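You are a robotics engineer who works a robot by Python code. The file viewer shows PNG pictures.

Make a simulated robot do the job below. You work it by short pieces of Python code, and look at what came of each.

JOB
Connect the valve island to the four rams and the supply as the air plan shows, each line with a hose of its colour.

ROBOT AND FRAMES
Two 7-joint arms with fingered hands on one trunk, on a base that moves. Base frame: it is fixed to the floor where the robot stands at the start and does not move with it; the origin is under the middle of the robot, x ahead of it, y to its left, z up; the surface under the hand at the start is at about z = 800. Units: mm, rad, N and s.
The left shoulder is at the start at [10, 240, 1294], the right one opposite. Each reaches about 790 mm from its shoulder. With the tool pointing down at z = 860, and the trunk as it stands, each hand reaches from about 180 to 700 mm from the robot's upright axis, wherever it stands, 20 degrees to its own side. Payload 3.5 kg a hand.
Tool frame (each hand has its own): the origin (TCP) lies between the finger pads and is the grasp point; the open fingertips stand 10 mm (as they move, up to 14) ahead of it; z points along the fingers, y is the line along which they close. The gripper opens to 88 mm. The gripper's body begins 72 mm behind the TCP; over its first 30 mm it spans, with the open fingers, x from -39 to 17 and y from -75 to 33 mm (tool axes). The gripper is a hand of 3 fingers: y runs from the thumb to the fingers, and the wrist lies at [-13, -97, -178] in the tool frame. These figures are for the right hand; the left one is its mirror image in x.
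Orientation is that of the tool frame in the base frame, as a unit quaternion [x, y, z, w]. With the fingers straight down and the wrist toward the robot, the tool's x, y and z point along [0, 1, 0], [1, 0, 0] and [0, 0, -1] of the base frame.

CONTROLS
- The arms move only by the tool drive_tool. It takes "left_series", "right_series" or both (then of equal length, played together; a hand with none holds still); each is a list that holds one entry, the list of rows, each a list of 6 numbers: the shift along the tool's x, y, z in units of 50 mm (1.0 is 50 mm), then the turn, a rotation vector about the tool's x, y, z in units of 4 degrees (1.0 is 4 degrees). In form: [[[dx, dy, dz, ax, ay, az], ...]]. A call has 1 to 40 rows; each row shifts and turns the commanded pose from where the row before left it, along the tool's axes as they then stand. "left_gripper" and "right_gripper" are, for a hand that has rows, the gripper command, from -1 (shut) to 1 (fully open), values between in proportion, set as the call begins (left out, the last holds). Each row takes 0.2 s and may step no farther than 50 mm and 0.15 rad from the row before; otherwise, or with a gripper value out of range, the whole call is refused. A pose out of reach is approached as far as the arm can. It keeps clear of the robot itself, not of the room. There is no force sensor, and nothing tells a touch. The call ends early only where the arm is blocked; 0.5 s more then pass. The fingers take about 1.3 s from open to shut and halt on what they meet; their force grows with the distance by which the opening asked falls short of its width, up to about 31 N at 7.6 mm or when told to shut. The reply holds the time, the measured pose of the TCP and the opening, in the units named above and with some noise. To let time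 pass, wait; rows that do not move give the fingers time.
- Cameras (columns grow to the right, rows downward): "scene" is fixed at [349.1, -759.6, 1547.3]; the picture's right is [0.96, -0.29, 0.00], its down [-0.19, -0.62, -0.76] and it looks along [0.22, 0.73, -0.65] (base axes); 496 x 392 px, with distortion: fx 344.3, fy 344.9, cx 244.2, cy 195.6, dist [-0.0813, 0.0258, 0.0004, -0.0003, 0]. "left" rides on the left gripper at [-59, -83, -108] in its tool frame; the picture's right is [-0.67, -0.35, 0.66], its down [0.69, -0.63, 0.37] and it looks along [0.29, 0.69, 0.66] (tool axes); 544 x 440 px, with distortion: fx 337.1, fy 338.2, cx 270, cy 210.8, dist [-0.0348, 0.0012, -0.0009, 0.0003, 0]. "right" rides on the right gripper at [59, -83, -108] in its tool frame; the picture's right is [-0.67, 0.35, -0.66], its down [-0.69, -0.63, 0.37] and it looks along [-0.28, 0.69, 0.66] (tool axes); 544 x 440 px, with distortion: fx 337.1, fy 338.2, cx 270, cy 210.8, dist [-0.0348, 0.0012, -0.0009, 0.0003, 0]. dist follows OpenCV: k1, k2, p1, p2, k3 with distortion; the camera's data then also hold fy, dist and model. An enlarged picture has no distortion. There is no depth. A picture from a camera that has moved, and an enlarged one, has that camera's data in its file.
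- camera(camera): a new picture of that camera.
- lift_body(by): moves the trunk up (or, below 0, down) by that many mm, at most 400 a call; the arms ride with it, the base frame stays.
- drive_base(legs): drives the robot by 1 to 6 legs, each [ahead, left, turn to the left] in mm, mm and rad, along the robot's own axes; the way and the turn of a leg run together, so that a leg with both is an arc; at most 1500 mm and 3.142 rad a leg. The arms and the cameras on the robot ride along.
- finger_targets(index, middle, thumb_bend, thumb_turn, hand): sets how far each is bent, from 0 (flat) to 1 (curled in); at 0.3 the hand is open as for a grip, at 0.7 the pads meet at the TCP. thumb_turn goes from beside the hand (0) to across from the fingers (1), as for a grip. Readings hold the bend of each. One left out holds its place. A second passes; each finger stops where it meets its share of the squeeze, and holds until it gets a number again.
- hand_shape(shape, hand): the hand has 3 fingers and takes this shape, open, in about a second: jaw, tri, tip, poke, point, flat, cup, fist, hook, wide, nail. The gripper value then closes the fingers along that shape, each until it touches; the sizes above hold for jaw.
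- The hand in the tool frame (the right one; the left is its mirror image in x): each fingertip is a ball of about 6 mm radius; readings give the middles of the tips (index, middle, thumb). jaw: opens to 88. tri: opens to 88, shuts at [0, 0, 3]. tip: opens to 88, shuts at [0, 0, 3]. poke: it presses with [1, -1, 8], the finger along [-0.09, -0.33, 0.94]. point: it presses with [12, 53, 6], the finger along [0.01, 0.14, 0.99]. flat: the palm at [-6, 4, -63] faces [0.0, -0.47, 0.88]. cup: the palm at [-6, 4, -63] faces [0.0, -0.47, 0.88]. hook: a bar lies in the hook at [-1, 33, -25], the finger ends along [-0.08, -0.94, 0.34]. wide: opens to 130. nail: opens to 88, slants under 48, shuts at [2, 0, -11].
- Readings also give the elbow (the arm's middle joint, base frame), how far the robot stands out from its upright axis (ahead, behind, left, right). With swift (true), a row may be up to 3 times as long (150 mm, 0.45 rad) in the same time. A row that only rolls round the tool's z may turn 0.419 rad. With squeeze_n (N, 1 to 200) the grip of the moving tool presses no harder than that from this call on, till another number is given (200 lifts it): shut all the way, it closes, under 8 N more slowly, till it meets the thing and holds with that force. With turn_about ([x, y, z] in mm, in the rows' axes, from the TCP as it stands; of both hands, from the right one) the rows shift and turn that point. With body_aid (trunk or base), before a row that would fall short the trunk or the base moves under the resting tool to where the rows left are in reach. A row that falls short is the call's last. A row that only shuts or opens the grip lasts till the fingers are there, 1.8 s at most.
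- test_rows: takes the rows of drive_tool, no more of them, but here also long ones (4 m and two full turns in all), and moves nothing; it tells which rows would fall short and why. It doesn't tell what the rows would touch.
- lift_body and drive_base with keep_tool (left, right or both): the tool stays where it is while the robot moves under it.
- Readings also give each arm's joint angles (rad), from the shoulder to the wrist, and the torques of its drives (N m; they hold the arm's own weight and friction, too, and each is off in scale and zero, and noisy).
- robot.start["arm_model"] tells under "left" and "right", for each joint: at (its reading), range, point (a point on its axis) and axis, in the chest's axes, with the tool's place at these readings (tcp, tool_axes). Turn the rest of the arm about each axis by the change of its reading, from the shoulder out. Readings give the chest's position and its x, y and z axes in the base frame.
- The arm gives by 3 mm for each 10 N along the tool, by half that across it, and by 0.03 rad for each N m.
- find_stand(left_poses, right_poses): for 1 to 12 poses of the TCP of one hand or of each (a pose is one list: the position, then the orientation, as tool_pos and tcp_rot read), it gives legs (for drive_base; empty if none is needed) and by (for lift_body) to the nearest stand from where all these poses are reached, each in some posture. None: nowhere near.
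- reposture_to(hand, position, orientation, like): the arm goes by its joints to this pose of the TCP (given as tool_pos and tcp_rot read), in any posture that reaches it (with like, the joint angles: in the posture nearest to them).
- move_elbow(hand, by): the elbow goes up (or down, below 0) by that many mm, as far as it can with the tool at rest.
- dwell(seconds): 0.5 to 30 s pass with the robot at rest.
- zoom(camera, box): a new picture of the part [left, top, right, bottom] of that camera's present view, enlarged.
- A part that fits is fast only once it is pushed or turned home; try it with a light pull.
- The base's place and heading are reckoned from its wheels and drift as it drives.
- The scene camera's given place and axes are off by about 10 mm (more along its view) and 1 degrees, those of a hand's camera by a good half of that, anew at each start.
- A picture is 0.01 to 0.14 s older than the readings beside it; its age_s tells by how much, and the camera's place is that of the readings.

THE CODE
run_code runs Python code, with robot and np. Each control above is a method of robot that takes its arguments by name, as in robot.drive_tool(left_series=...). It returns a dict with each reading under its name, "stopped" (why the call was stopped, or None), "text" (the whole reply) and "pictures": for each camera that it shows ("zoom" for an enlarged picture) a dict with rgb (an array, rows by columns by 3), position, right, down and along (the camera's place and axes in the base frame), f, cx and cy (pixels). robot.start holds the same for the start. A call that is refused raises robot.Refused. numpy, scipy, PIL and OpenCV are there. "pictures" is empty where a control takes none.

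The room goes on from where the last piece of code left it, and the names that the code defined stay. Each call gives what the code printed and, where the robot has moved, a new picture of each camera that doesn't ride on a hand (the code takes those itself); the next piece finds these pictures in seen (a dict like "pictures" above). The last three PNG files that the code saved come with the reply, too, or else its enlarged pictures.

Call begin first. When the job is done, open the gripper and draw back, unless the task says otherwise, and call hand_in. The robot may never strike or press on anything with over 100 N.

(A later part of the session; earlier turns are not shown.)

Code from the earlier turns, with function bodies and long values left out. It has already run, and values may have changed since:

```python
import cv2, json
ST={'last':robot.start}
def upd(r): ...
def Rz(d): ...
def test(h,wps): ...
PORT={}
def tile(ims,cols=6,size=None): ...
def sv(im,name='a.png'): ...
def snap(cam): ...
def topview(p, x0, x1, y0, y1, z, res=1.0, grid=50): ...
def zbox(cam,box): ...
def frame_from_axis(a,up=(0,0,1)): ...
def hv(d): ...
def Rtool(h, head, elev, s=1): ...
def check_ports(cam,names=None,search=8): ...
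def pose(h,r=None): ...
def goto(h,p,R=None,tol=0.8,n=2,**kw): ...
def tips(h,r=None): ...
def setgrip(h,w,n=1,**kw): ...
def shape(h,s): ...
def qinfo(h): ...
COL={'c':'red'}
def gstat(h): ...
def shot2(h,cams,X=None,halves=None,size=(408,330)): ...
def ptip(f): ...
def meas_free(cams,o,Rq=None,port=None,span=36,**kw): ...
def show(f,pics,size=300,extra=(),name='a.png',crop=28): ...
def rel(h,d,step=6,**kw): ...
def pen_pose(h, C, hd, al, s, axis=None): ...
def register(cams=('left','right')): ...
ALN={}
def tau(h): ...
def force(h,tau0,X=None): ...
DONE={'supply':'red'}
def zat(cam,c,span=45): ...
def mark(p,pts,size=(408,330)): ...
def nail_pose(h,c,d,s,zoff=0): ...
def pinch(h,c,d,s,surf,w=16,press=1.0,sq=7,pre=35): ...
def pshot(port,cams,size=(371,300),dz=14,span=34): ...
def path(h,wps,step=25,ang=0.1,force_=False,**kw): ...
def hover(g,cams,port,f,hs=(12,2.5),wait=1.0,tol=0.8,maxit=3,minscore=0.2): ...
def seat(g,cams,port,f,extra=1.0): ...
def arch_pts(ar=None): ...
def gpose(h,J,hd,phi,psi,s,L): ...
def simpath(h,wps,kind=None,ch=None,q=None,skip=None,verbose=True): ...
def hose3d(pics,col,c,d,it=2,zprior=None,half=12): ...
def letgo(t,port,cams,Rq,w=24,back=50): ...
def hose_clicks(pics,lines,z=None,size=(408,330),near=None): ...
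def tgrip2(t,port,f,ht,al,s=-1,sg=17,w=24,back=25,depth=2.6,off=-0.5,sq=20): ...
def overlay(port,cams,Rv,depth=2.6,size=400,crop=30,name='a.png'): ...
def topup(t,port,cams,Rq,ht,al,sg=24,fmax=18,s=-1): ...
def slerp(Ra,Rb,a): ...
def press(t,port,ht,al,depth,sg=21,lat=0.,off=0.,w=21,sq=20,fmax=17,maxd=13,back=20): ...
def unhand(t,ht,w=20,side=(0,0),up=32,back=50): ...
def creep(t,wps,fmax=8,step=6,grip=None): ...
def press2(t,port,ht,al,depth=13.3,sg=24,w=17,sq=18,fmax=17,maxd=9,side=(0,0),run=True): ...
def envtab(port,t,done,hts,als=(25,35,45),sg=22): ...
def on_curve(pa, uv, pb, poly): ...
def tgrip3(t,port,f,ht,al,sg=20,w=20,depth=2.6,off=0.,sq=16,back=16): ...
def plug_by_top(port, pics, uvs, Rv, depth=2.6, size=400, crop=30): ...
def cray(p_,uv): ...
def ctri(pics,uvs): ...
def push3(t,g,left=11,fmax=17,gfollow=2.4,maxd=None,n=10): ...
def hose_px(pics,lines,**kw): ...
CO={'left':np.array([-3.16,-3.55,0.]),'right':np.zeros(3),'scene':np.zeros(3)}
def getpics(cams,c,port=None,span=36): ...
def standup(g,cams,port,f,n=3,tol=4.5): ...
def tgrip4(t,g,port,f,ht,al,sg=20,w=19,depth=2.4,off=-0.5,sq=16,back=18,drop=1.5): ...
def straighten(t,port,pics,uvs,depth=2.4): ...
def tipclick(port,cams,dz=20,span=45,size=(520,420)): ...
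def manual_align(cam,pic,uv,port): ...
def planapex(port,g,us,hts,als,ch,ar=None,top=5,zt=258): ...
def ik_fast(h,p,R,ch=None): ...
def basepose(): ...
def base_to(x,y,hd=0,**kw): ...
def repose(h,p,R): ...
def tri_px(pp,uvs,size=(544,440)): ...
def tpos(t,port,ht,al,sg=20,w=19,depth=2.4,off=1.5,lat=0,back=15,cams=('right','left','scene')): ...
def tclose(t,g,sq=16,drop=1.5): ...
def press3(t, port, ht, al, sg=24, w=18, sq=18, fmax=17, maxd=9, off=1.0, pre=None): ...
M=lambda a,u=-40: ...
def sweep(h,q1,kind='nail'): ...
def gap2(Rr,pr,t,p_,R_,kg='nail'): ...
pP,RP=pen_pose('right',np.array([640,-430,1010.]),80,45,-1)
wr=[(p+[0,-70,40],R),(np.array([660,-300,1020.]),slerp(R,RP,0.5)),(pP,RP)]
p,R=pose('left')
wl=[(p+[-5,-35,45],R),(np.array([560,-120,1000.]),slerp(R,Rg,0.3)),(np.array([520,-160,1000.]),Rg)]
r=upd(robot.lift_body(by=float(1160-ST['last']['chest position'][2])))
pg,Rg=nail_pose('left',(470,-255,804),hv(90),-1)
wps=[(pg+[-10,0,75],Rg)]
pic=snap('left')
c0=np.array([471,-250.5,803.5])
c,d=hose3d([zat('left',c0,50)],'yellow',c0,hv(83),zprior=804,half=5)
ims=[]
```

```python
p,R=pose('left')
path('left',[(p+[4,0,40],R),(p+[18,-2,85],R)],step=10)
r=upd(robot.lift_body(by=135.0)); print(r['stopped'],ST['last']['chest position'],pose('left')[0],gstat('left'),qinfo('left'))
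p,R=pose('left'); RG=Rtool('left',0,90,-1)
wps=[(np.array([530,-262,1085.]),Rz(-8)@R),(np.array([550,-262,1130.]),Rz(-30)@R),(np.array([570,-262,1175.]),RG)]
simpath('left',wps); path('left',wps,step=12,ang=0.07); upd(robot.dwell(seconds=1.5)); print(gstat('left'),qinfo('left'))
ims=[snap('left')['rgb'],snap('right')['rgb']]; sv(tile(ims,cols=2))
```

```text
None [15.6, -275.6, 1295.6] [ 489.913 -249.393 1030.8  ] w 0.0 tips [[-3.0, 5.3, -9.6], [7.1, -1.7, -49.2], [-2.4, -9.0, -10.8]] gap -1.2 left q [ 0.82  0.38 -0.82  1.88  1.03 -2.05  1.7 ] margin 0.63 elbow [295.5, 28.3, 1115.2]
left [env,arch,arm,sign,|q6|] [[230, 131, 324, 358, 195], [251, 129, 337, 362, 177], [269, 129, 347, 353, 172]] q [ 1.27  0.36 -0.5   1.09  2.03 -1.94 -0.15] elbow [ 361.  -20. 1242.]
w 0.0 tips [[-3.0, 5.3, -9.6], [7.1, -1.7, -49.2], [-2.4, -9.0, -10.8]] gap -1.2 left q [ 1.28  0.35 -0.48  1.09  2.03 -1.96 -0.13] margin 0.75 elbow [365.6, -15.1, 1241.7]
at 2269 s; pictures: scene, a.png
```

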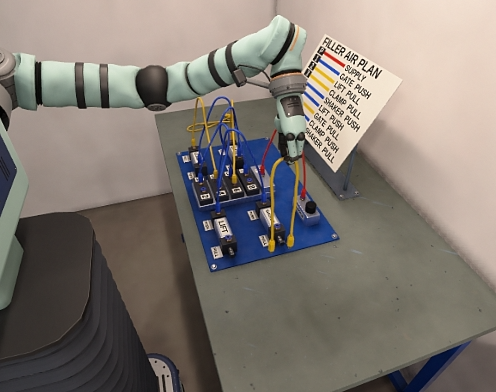

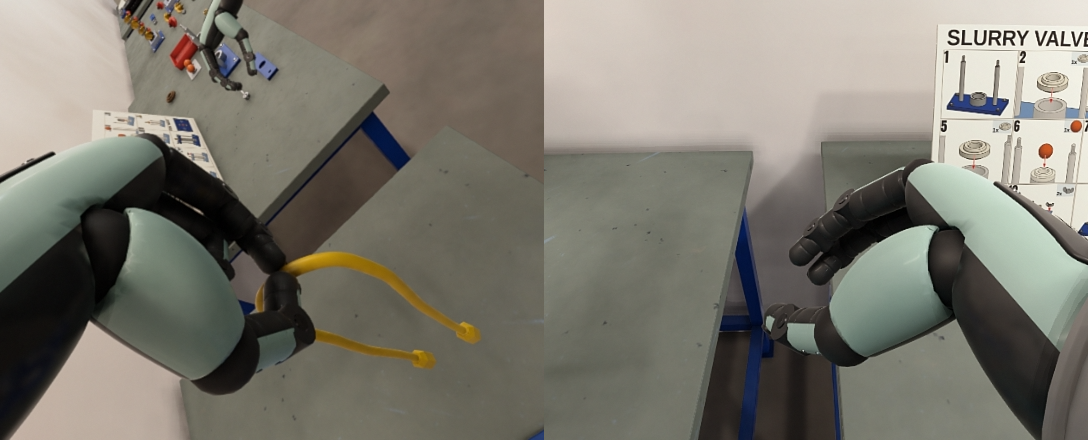

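```python
base_to(85,-140,0); print(pose('left')[0],gstat('left'))
ht,al=97,40
pT,RT=pen_pose('right',PORT['p8']+[0,0,31],ht,al,-1)
wr=[(np.array([590,-260,965.]),RT)]; print(test('right',wr)[:100]); simpath('right',wr); path('right',wr,step=25); print(qinfo('right'))
register(('left',)); o,_=check_ports('right',search=8); print({k:v.round(1) for k,v in o.items()})
p,R=pose('left'); c0=p+[12,0,-225]
pp=[zat(cm,c0,60) for cm in ('left','right','scene')]
sv(tile([mark(q_,[c0],size=(544,440)) for q_ in pp],cols=3))
```

```text
stopped None [  87.3 -144.7    0.4]
[ 626.619 -129.114 1175.6  ] w 0.0 tips [[-3.0, 5.3, -9.6], [7.1, -1.7, -49.2], [-2.4, -9.0, -10.8]] gap -1.2
every row is in reach
right fingertips at the last pose, as now bent (base frame): [[612.0, -249.0, 
right [env,arch,arm,sign,|q6|] [[160, 233, 172, 283, 62]] q [ 0.56  0.78 -0.73  1.65  1.27 -0.75  0.95] elbow [ 278. -564. 1116.]
right q [ 0.56  0.78 -0.73  1.65  1.27 -0.75  0.96] margin 0.86 elbow [280.8, -559.6, 1115.9]
left 1 [-1.8  0.9]; drift {'d': array([-4.302, -4.772,  0.   ]), 'th': np.float64(-0.05063193107888599)} rms 0.0
{'shaker_pull': array([ 1.6, -0.7, -0. ])}
at 2276 s; pictures: scene, a.png
```

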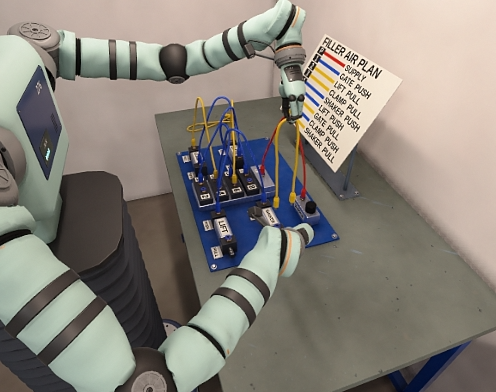

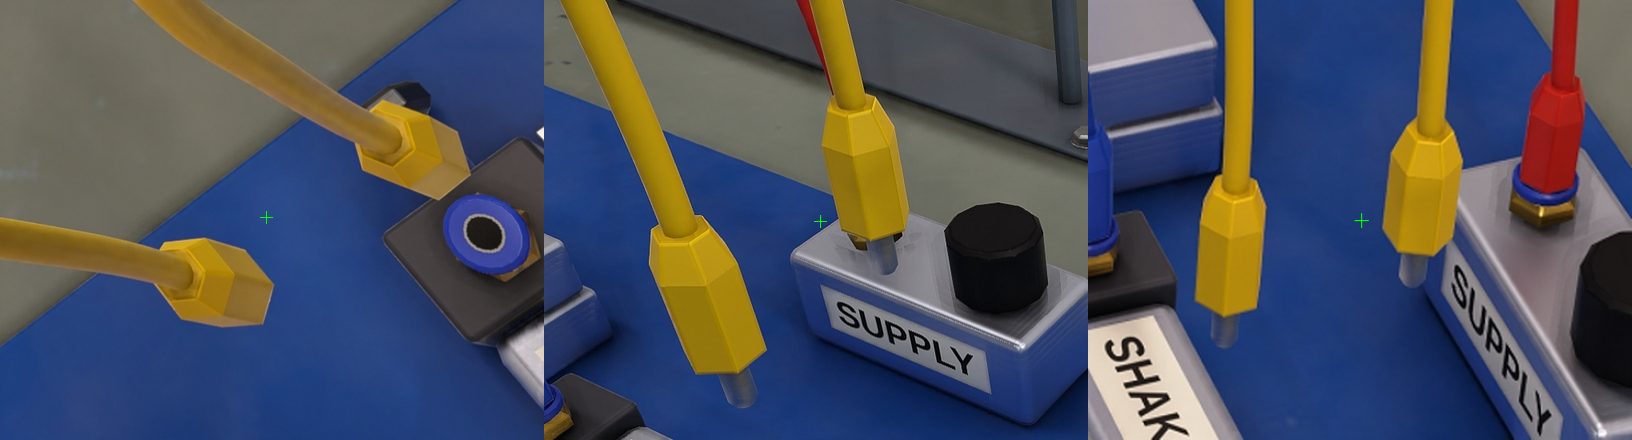

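```python
A,eA=tri_px(pp,[(385,140),(136,228),(150,187)]); B,eB=tri_px(pp,[(180,272),(308,103),(343,130)]); print(A,eA,B,eB)
fA,picsA=meas_free(('left','right','scene'),A-[0,0,30],dp=2)
fB,picsB=meas_free(('left','right','scene'),B-[0,0,30],dp=2)
offA=R.T@(ptip(fA)-p); offB=R.T@(ptip(fB)-p); print(offA.round(1),offB.round(1))
Q=arch_pts([('p4','shaker_push'),('P','supply')])[::2]
zs=zbox('scene',(200,90,330,230)); 
sv(tile([mark(zs,Q,size=(744,582)),snap('right')['rgb']],cols=2))
```

```text
[ 612.097 -130.097  964.705] 0.8 [ 656.162 -129.99   969.918] 1.1

 shoulder [ 611.8 -130.8  935.4] tilt [ 0.1 -0.2] score [0.19 0.49 0.41] shift 0.8 

 shoulder [ 656.5 -129.2  940.1] tilt [-0.  1.] score [0.22 0.56 0.5 ] shift 0.9 
[-15.2  -1.9 255. ] [ 29.4  -3.7 250.1]
at 2276 s; pictures: a.png
```

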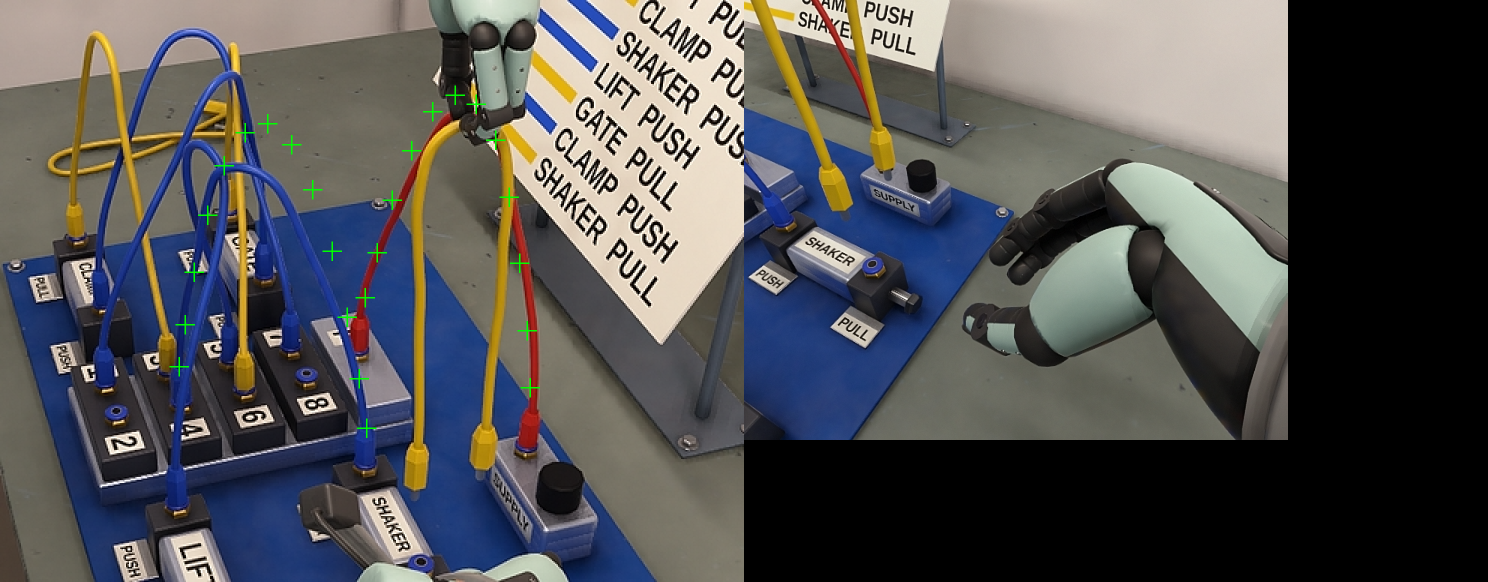

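```python
p,R=pose('left'); pA=PORT['p8']-R@offA; print(pA)
wps=[(np.array([660,-100,1175.]),R),(np.array([660,-20,1175.]),R),(np.array([630,45,1175.]),R),(np.array([622,62,1175.]),R)]
simpath('left',wps); path('left',wps,step=8); print(qinfo('left'),gstat('left'))
p,R_=pose('right'); path('right',[(np.array([540,-370,985.]),R_)],step=25); p1=pose('left')[0]
base_to(80,20,0,keep_tool='left'); print(pose('left')[0]-p1,qinfo('left'),pose('right')[0],qinfo('right'))
sv(tile([zbox('scene',(190,70,310,230))['rgb'],snap('left')['rgb'],snap('right')['rgb']],cols=3))
```

```text
[ 619.951   83.728 1115.889]
left [env,arch,arm,sign,|q6|] [[295, 114, 193, 239, 197], [291, 82, 232, 238, 202], [289, 84, 292, 252, 215], [288, 88, 319, 270, 219]] q [ 1.09  0.71 -0.36  1.21  2.35 -2.2  -0.21] elbow [ 384.  230. 1232.]
left q [ 1.1   0.73 -0.38  1.21  2.35 -2.18 -0.22] margin 0.51 elbow [384.0, 239.5, 1236.0] w 0.0 tips [[-3.0, 5.3, -9.6], [7.1, -1.7, -49.2], [-2.4, -9.0, -10.8]] gap -1.2
stopped None [82.  15.6  0.1]
[ 0.695 -6.201  0.8  ] left q [ 1.25  0.4  -0.48  1.12  2.07 -1.98 -0.14] margin 0.79 elbow [412.8, 294.2, 1241.3] [ 532.63 -208.46  987.5 ] right q [ 0.36  1.12 -0.62  1.82  1.61 -0.65  0.67] margin 0.70 elbow [202.6, -475.1, 1170.7]
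at 2289 s; pictures: scene, a.png
```

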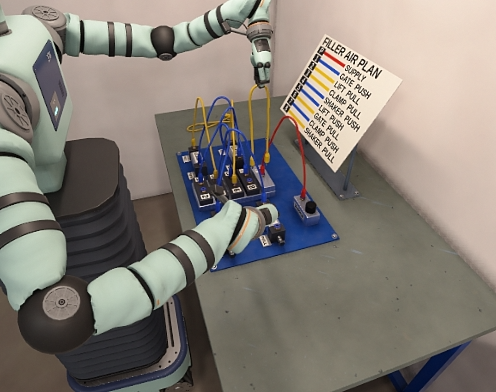

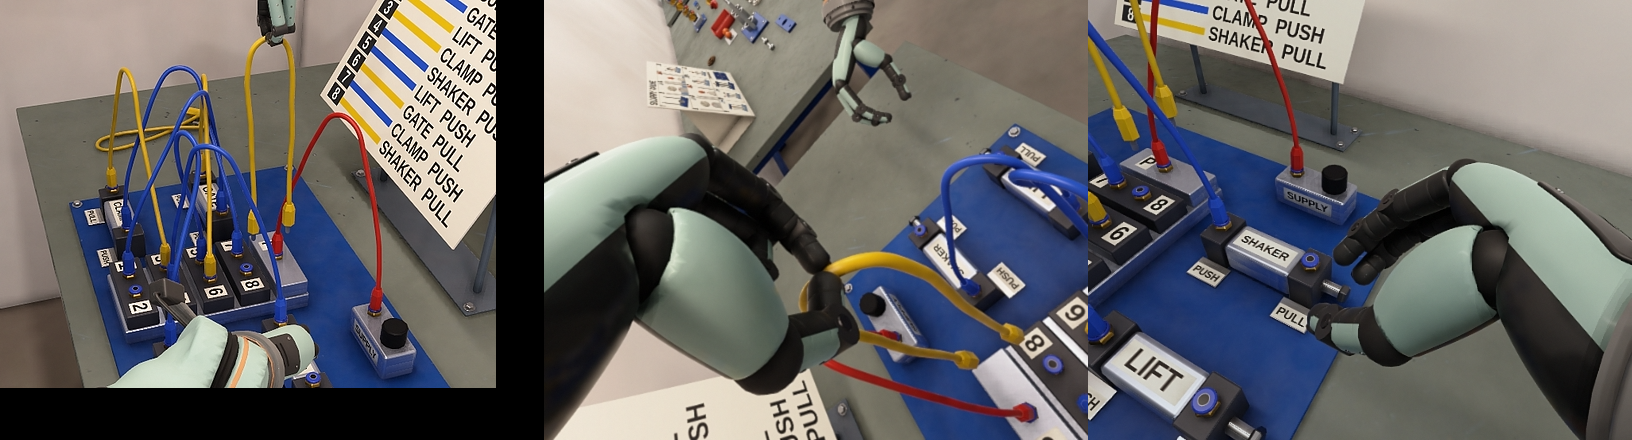

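```python
register(('right',)); o,_=check_ports('left',search=8); print({k:v.round(1) for k,v in o.items()})
pT,RT=pen_pose('right',PORT['p8']+[0,0,31],ht,al,-1); pre=pT-hv(ht)*38+[-14,0,14]; print(pre)
wr=[(np.array([545,-100,945.]),RT),(np.array([552,-25,925.]),RT),(np.array([566,22,915.]),RT),(pre,RT)]
simpath('right',wr+[(pT,RT)]); path('right',wr[:1],step=20); ST['tf']=tau('right'); print(creep('right',wr[1:],fmax=9,step=10)); print(qinfo('right'))
sv(tile([zbox('scene',(190,70,310,230))['rgb'],snap('left')['rgb'],snap('right')['rgb']],cols=3))
```

```text
right 3 [ 2.8 -3.7]; drift {'d': array([-6.83 , -1.036,  0.   ]), 'th': np.float64(-0.14819566744408771)} rms 0.24
{'p8': array([-1.8,  0.4, -0. ]), 'shaker_pull': array([-1.8,  0.5,  0. ])}
[594.481  47.219 908.883]
right [env,arch,arm,sign,|q6|] [[91, 85, 224, 230, 65], [40, 19, 191, 210, 73], [32, -6, 172, 195, 77], [37, -15, 151, 166, 71], [13, -6, 147, 158, 64]] q [ 0.71  0.22 -0.84  1.14  0.87 -0.64  1.05] elbow [ 313. -238. 1077.]
F [-2. -4.  2.] err [1.9 2.5 2.9]; F [-2. -5.  2.] err [ 0.1 -0.3 -1.6]; F [-3. -7.  4.] err [-0.3 -0.5  0.5]; 
True
right q [ 0.64  0.34 -0.8   1.32  0.91 -0.71  1.07] margin 0.74 elbow [306.0, -276.1, 1068.8]
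at 2296 s; pictures: scene, a.png
```

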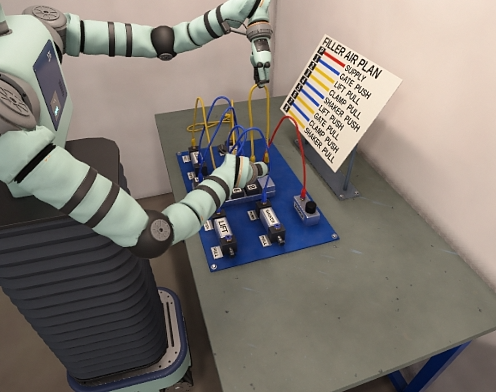

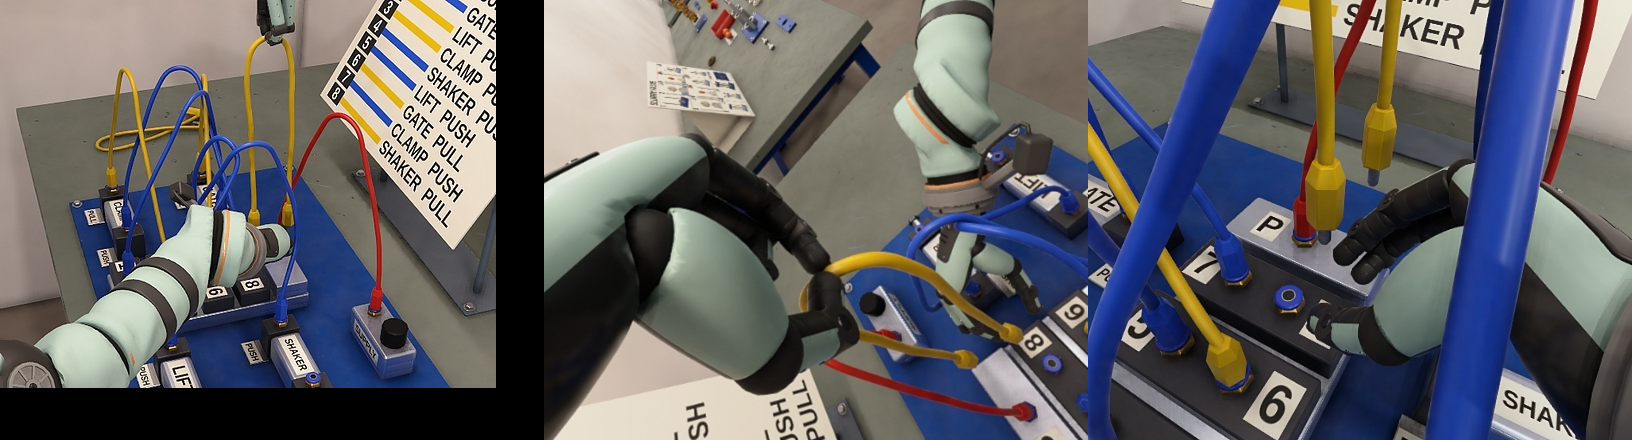

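```python
port='p8'; register(('right',))
o,_=check_ports('left',search=8); print({k:v.round(1) for k,v in o.items()}); CO['left']=-np.mean(list(o.values()),0); ALN.pop('left',None)
p,R=pose('left'); pA=PORT['p8']-R@offA-CO['left']
path('left',[(np.array([pA[0],pA[1]-4,1160.]),R)],step=8); goto('left',pA+[0,0,20],R,step=8); upd(robot.dwell(seconds=1.0))
cams=('right','left'); p,R=pose('left')
f,pics=meas_free(cams,PORT['p8']+[0,0,33.8],port=port,dp=3); show(f,pics,size=400)
sv(tile([zbox('scene',(190,70,310,230))['rgb'],snap('left')['rgb'],snap('right')['rgb']],cols=3),'b.png')
```

```text
right 1 [-0.2  0.4]; drift {'d': array([-6.605, -1.392,  0.   ]), 'th': np.float64(-0.14819566744408771)} rms 0.0
{'p8': array([-2.9, -0.1,  0. ]), 'lift_pull': array([-2.9,  0.4,  0. ]), 'shaker_pull': array([-3. , -0.6,  0. ])}
right aligned [0.4 0.9 0.6]; 
 shoulder [603.2  86.1 895.1] tilt [-0.1 -0.2] score [0.43 0.35] shift 1.0 tip-port [-0.5  0.  20.4]
at 2302 s; pictures: scene, a.png, b.png
```

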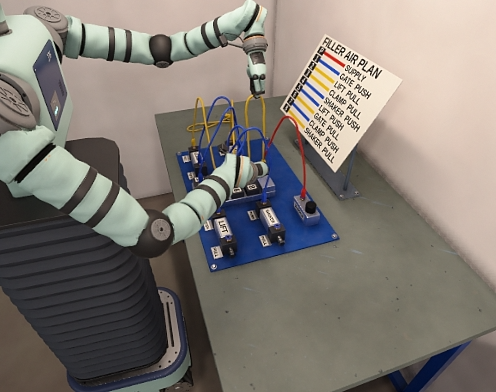

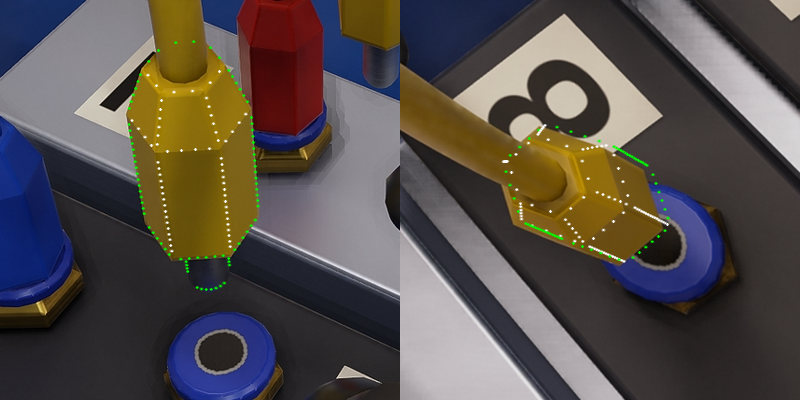

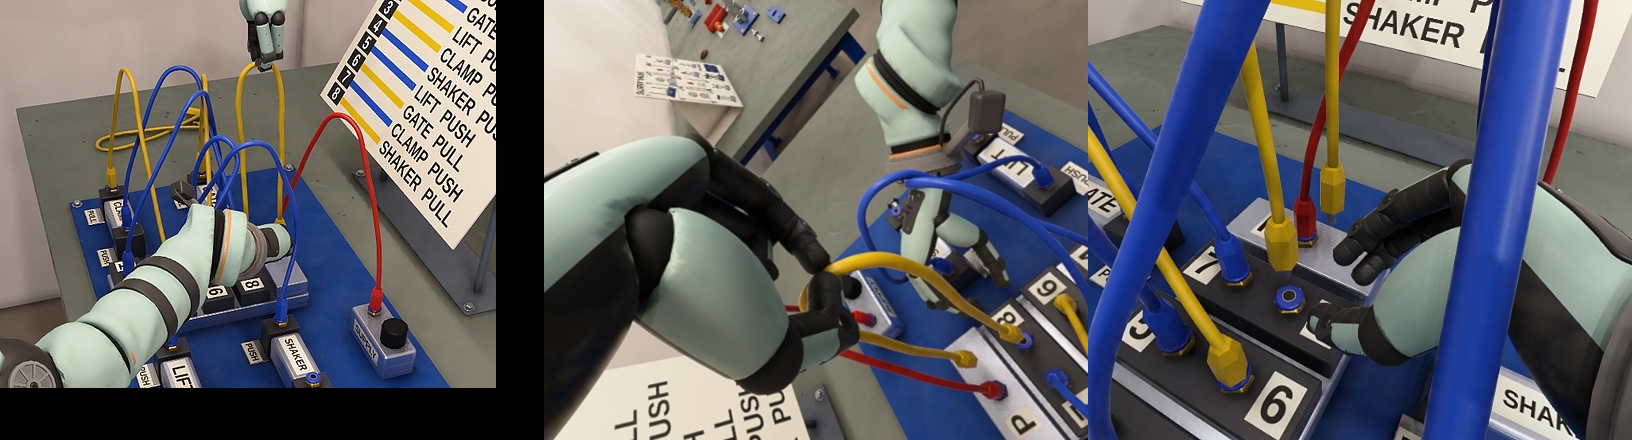

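```python
f,pics,ok=hover('left',cams,port,f); print(ok); show(f,pics,size=400,name='b.png')
if ok:
    f,pics=seat('left',cams,port,f,extra=-0.8); show(f,pics,size=400)
```

```text
right aligned [0.4 0.8 0.6]; tip-port [-1.7  0.2 12.6] tilt [ 0.  -0.1] score [0.49 0.38] shift 1.0
tip-port [0.9 1.3 1. ] tilt [-0.1  0.1] score [0.42 0.37] shift 0.3
tip-port [-0.1 -0.4  3.4] tilt [ 0.1 -0.1] score [0.49 0.34] shift 1.2
True
tip-port [ 0.9  0.6 -3.6] tilt [-0.3  0.1] score [0.39 0.14] shift 0.7
at 2311 s; pictures: scene, b.png, a.png
```

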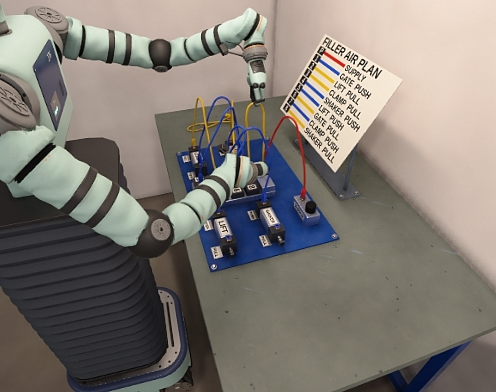

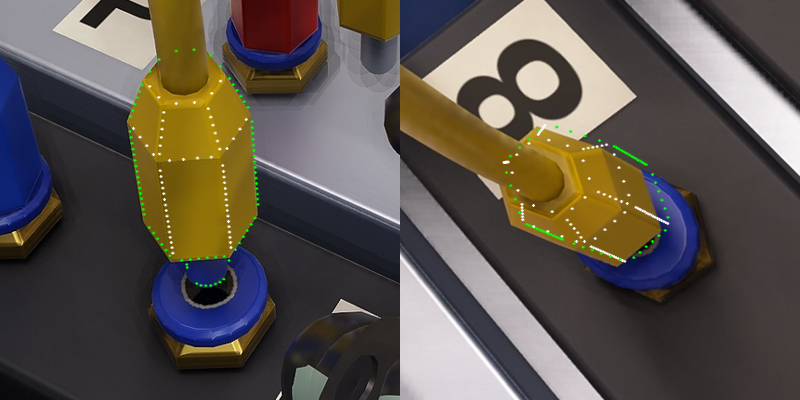

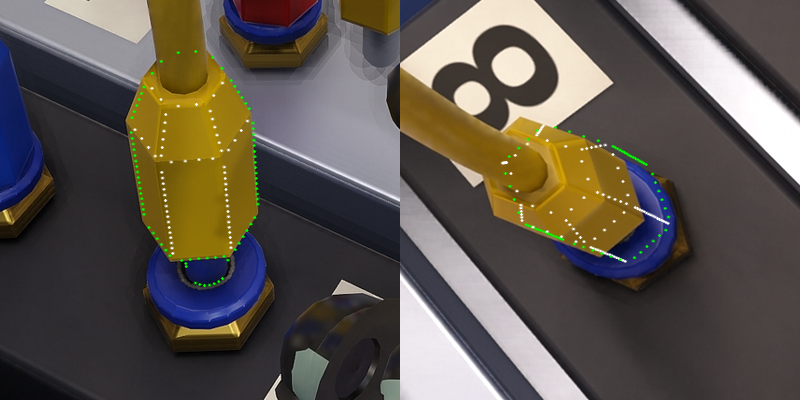

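```python
tpos('right',port,ht,al,w=18,off=1.5,lat=0.5,back=18); print(qinfo('right'))
T_=tips('right'); pp=[zat(cm,PORT[port]+[0,0,25],45) for cm in ('right','left','scene')]
sv(tile([mark(q_,list(T_)+[PORT[port],PORT[port]+[0,0,42]],size=(544,440)) for q_ in pp],cols=3))
```

```text
F [-2.9 -3.9  3.3] h [ 6.6 -4.3  2.5] lat [ 15.7  14.8 -18.5] z [ 4.7 -3.8  2.4]
right q [ 0.69  0.22 -0.82  1.16  0.86 -0.66  1.04] margin 0.62 elbow [312.5, -237.3, 1075.2]
at 2315 s; pictures: scene, a.png
```

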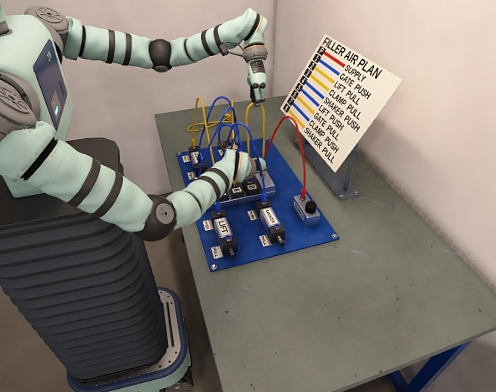

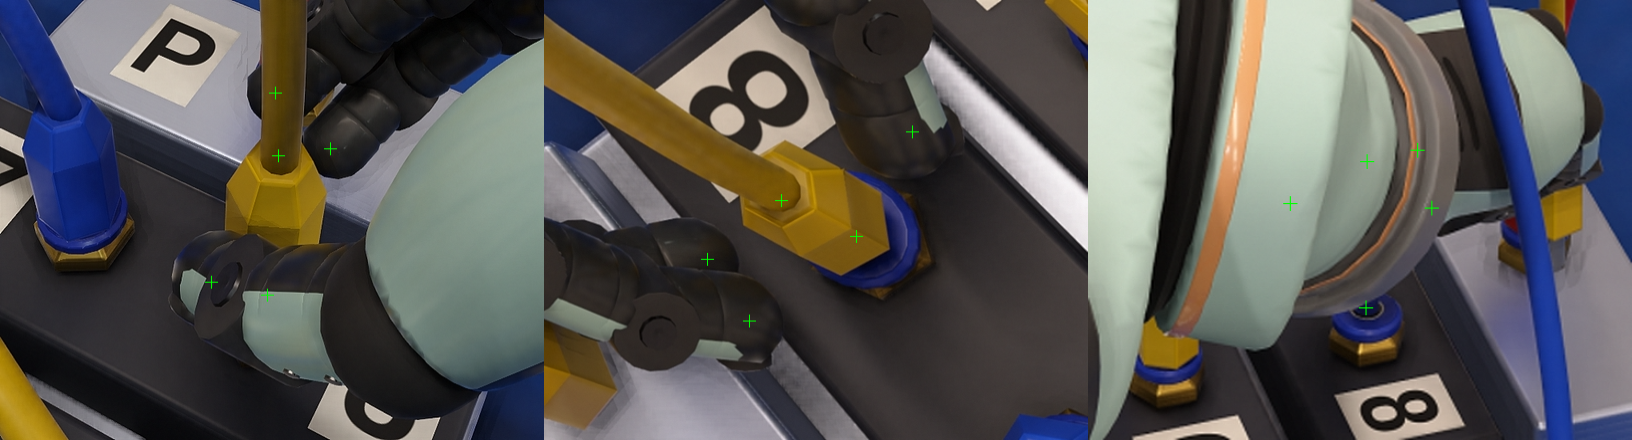

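```python
rel('right',-hv(ht)*1.0+[0,0,-1.5]); tclose('right','left',drop=0)
CO['left']=np.array([0.5,0,0]); Rv=frame_from_axis((0,0,-1),f[1][:,1]); pics=overlay(port,('right','left','scene'),Rv)
```

```text
w 4.6 tips [[5.0, 10.7, 4.1], [-10.4, 8.6, 4.5], [0.1, -11.6, 2.9]] gap 9.2
w 4.6 tips [[5.4, 9.2, 3.7], [-9.1, 9.0, 4.0], [0.3, -9.8, 3.0]] gap 6.9 [ 0.1 -1.5  0.6]
at 2320 s; pictures: scene, a.png
```

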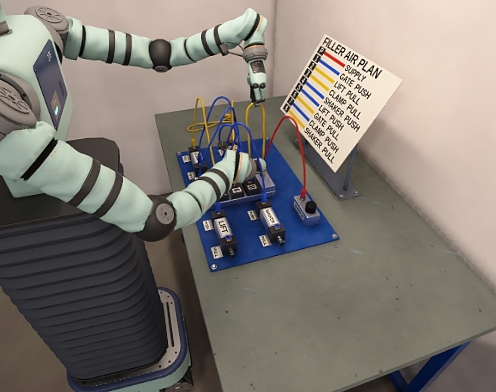

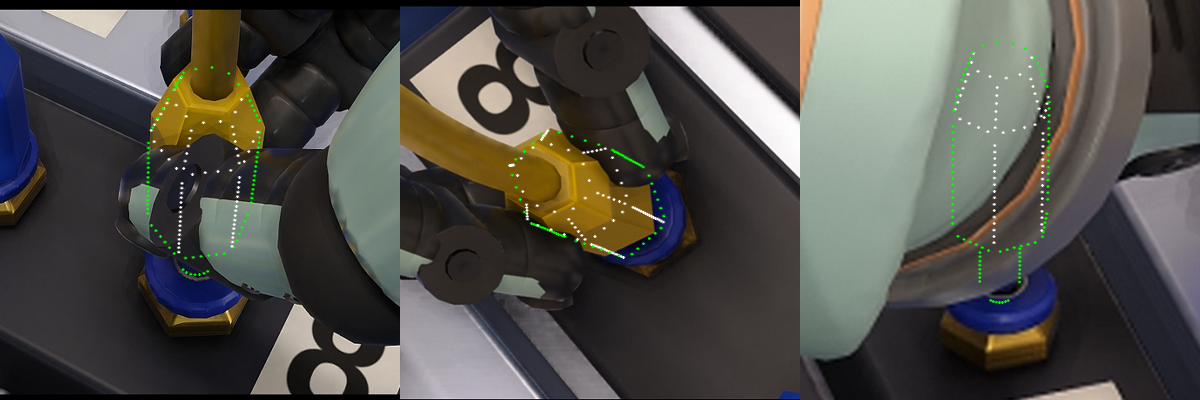

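```python
push3('right','left',left=11,fmax=18)
pics=overlay(port,('right','left','scene'),Rv,depth=13.8)
```

```text
-1.8 mm 5.0 N; -3.3 mm 5.2 N; -6.0 mm 9.6 N; -8.0 mm 13.7 N; -8.1 mm 16.8 N; -13.7 mm 18.0 N; [-3. -4. 18.] w 5.1 tips [[4.6, 8.3, 2.6], [-10.6, 8.7, 4.7], [0.8, -11.2, 2.9]] gap 7.7
at 2326 s; pictures: scene, a.png
```

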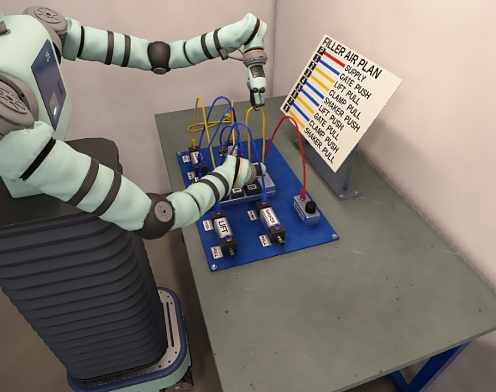

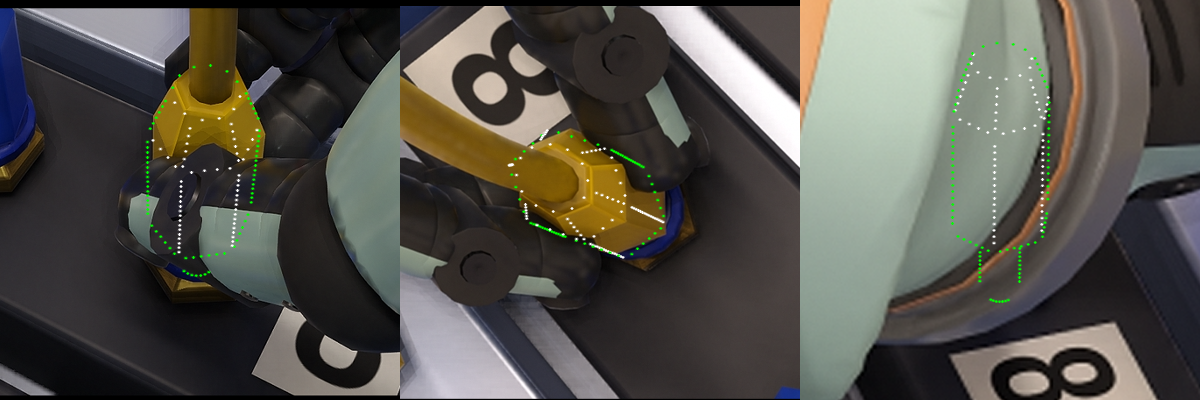

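```python
z0=pose('right')[0][2]
for k in range(2):
    rel('right',[0,0,-2.0],step=2); F=force('right',ST['t0']); print(pose('right')[0][2]-z0,F.round(1))
    if F[2]>21: break
rel('right',[0,0,max(F[2]-5,0)*0.4],step=2.5); setgrip('right',20,n=3)
path('right',[(pT-hv(ht)*16+[-2,0,-2],RT),(pre,RT)],step=8)
ims=[]; pshot(port,('right','left'),size=(544,440),span=24,dz=10); ims.append(zbox('scene',(190,70,310,230))['rgb']); sv(tile(ims,cols=3))
```

```text
-0.39999999999997726 [-3.1 -4.9 21. ]
at 2331 s; pictures: scene, a.png
```

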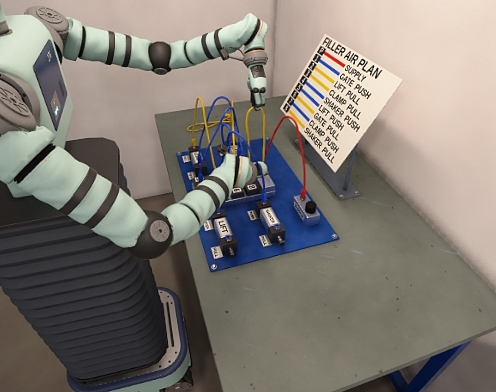

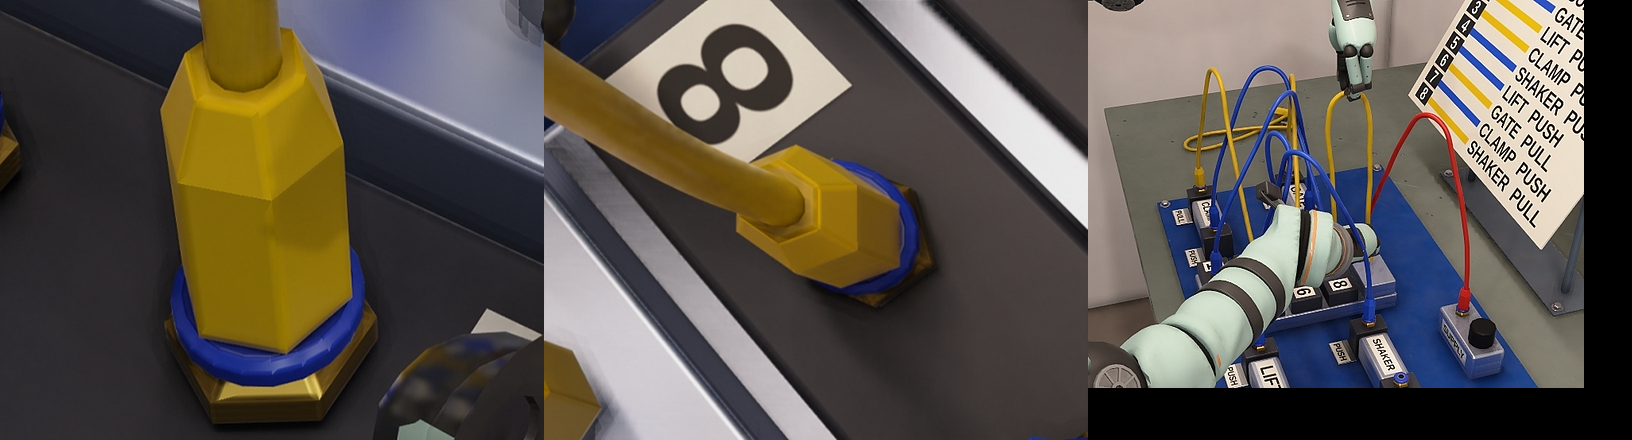

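```python
rel('left',[0,0,-1.5])
print(press3('right',port,ht,al,off=0.5)); DONE['p8']='yellow'
ims=[]; pshot(port,('right',),size=(544,440),span=24,dz=10)
wr=[(np.array([566,22,915.]),RT),(np.array([552,-25,925.]),RT),(np.array([545,-100,945.]),RT),(np.array([560,-200,985.]),RT)]
ST['tf']=tau('right'); print(creep('right',wr,fmax=14,step=10))
ims+=[zbox('scene',(190,70,310,230))['rgb'],snap('left')['rgb']]; sv(tile(ims,cols=3))
```

```text
F [ 0. -0. -0.] err [1.7 0.2 0.1]; F [-1. -2.  1.] err [-0.4 -0.5  0.6]; 
w 4.7 tips [[5.6, 6.2, 3.1], [-9.2, 8.7, 3.6], [0.1, -11.5, 2.3]] gap 6.9 [-1.9 -2.4  2.6] [ 1.1 -1.3 -0.1]
-0.5 mm 5.7 N; -1.3 mm 13.2 N; -3.0 mm 20.5 N; w 3.3 tips [[4.6, 6.6, 4.2], [-9.2, 8.7, 3.6], [1.4, -10.1, 2.2]] gap 5.8
True
F [ 1.  1. -1.] err [-1.1 -0.3 -2.2]; F [ 3.  4. -2.] err [-0.5  0.2  2. ]; F [  5.  36. -24.] err [  3.8 -15.9   7.5]; CONTACT
False
at 2350 s; pictures: scene, a.png
```

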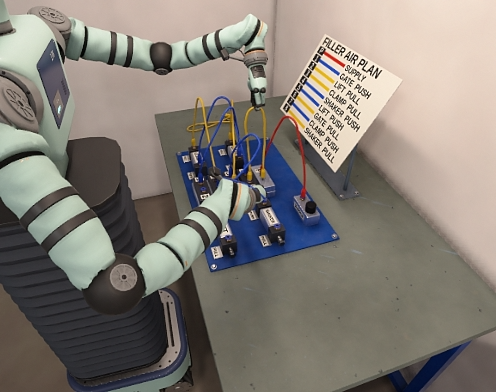

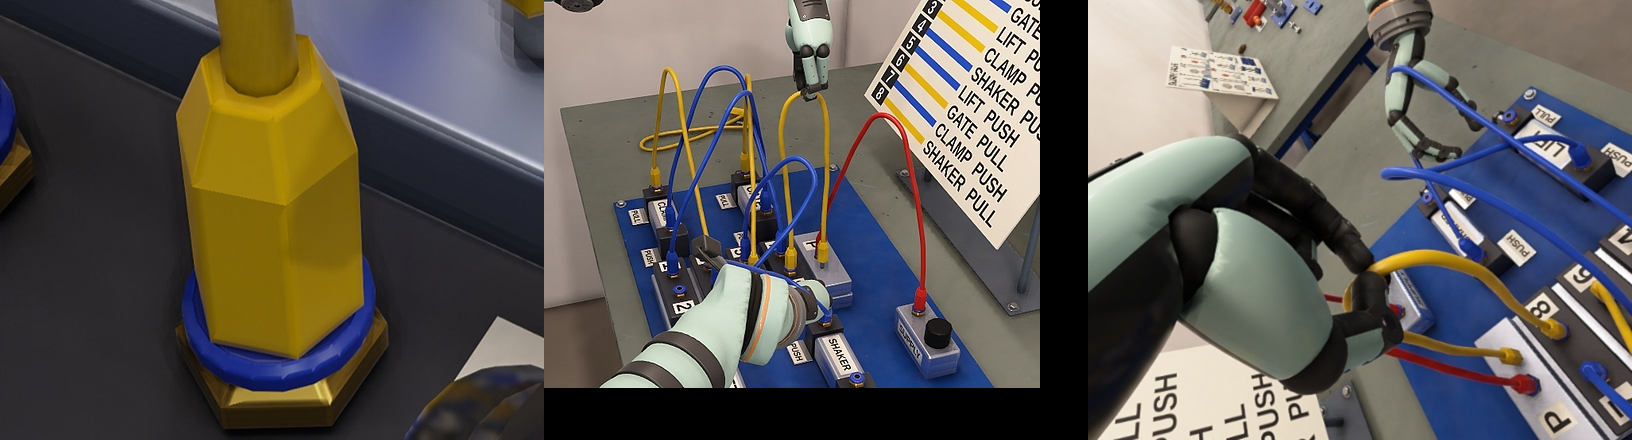

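```python
p,R=pose('right'); print(p)
path('right',[(np.array([548,-55,932.]),RT)],step=10); print(force('right',ST['tf']).round(1))
c0=np.array([520,-90,970.])
pp=[zat('left',c0,150),zat('scene',c0,150),snap('right')]
sv(tile([cv2.resize(q_['rgb'],(816,660)) for q_ in pp[:2]],cols=2)); sv(pp[2]['rgb'],'b.png')
```

```text
[541.223 -84.087 937.5  ]
[ 5.  10.5 -6.8]
at 2351 s; pictures: scene, a.png, b.png
```

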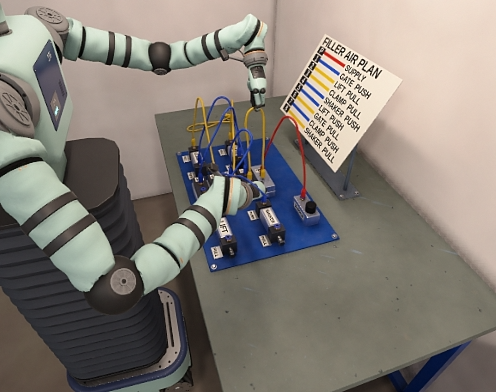

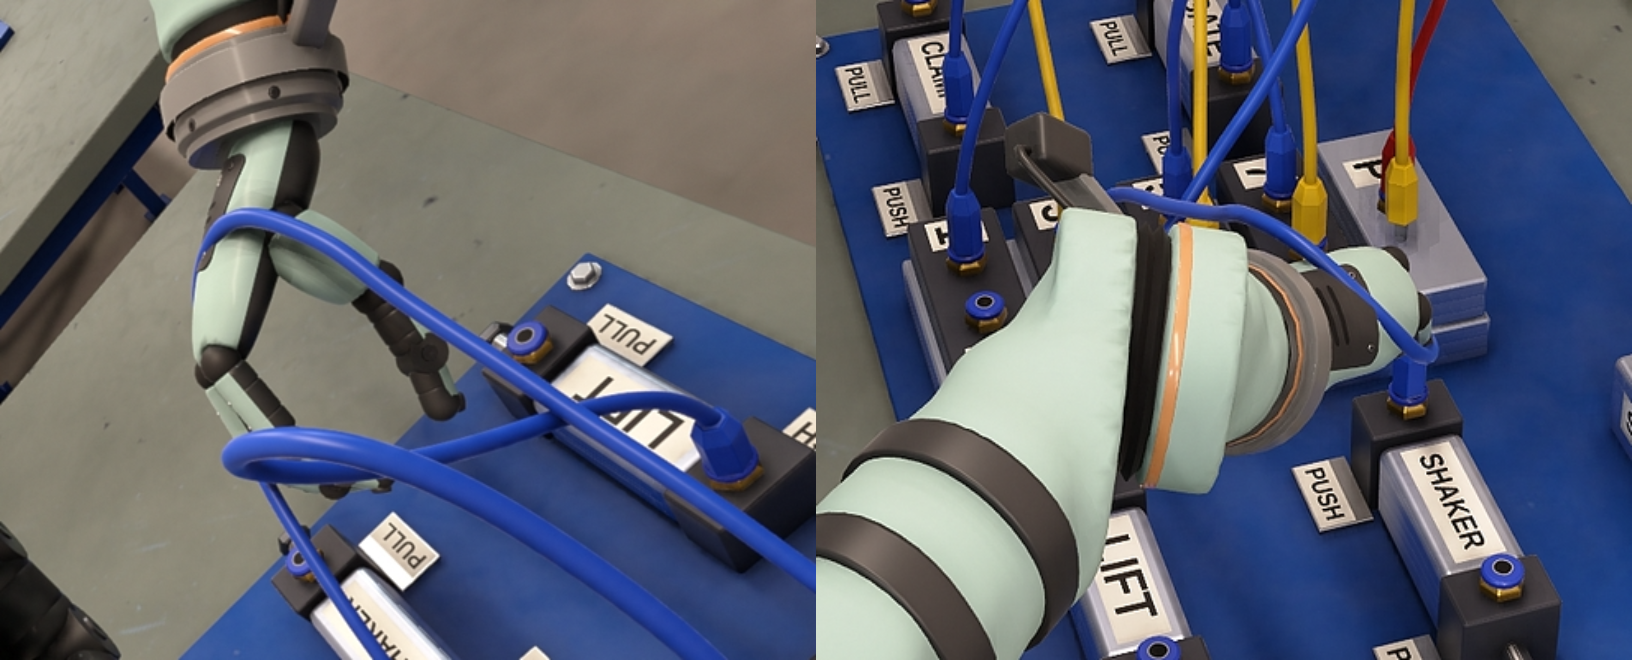

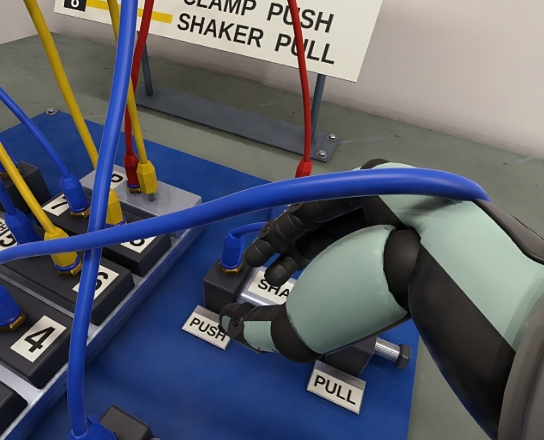

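```python
ST['tf']=tau('right')
creep('right',[(np.array([552,-30,922.]),RT),(np.array([556,-5,912.]),RT)],fmax=12,step=8); upd(robot.dwell(seconds=1.0))
c0=np.array([530,-50,980.])
pp=[zat('left',c0,150),zat('scene',c0,150),snap('right')]
sv(tile([cv2.resize(q_['rgb'],(816,660)) for q_ in pp[:2]],cols=2)); sv(pp[2]['rgb'],'b.png')
```

```text
F [ 0. -5.  3.] err [-2.4  0.9  1. ]; F [-2. -9.  5.] err [-0.1  1.  -0.2];
at 2355 s; pictures: scene, a.png, b.png
```

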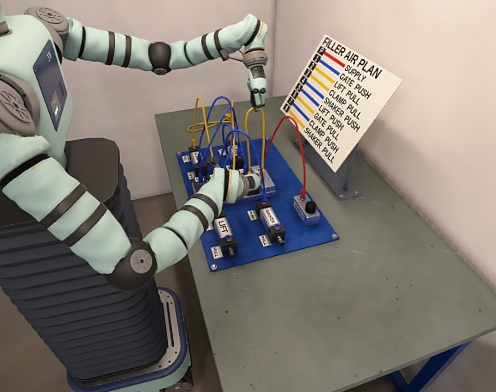

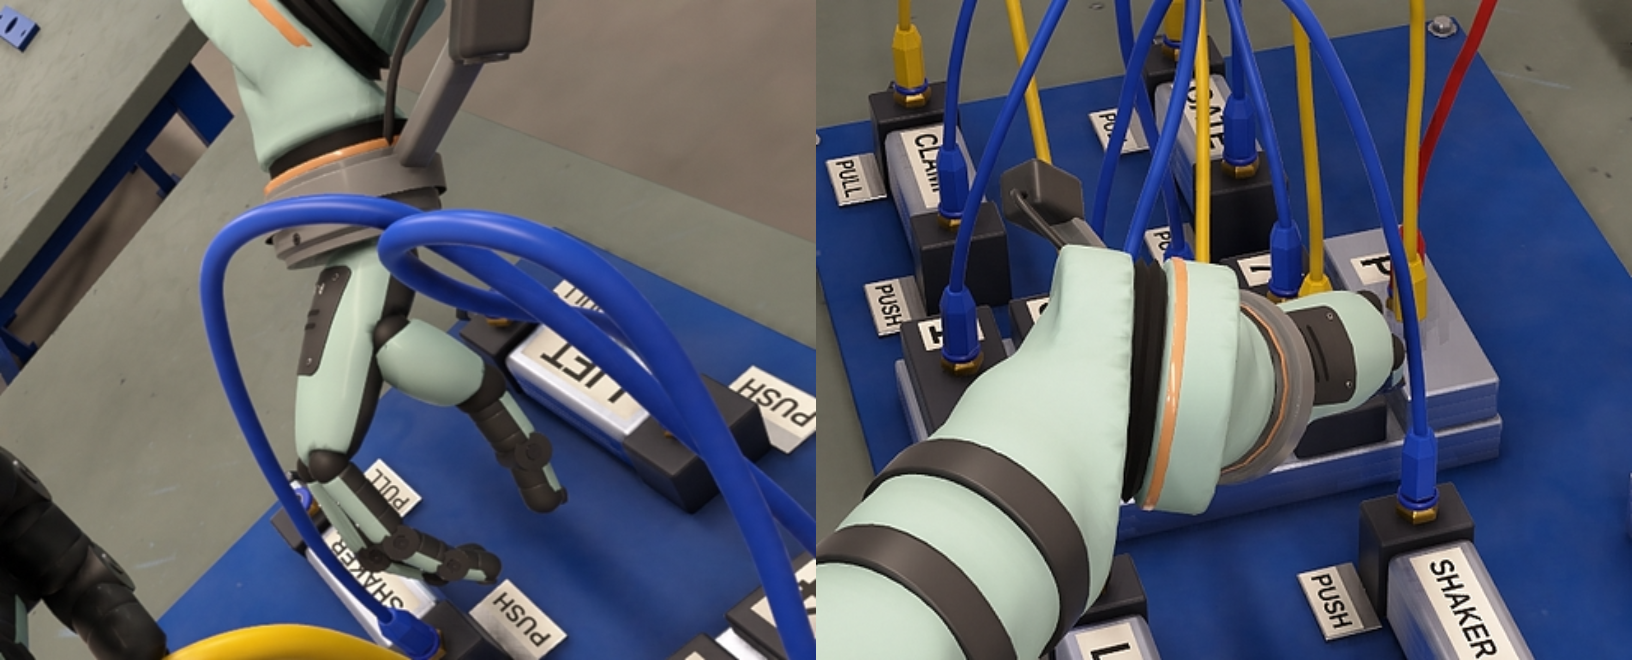

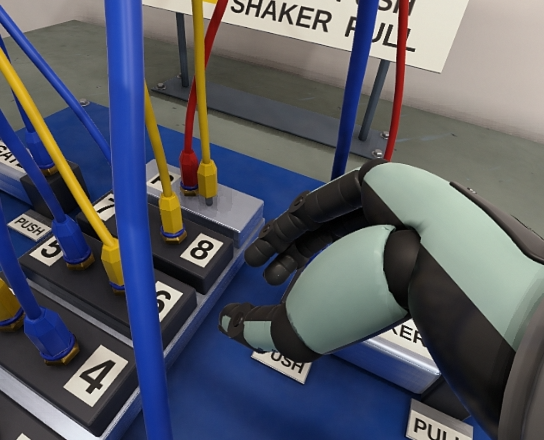

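```python
ST['tf']=tau('right'); ims=[]
wr=[(np.array([543,-14,908.]),RT),(np.array([538,-40,908.]),RT)]
simpath('right',wr)
for w_ in wr:
    creep('right',[w_],fmax=9,step=6); ims.append(cv2.resize(zat('left',c0,150)['rgb'],(544,440)))
ims.append(cv2.resize(zat('scene',c0+[0,40,20],170)['rgb'],(544,440)))
sv(tile(ims,cols=3))
```

```text
right [env,arch,arm,sign,|q6|] [[29, 11, 158, 212, 75], [33, 28, 172, 220, 72]] q [ 0.44  0.6  -0.77  1.65  0.96 -0.72  1.07] elbow [ 243. -363. 1069.]
F [-0. -1.  1.] err [ 0.1 -3.1  0.6]; 
F [ 2.  2. -2.] err [ 0.9  3.1 -1.3];
at 2358 s; pictures: scene, a.png
```

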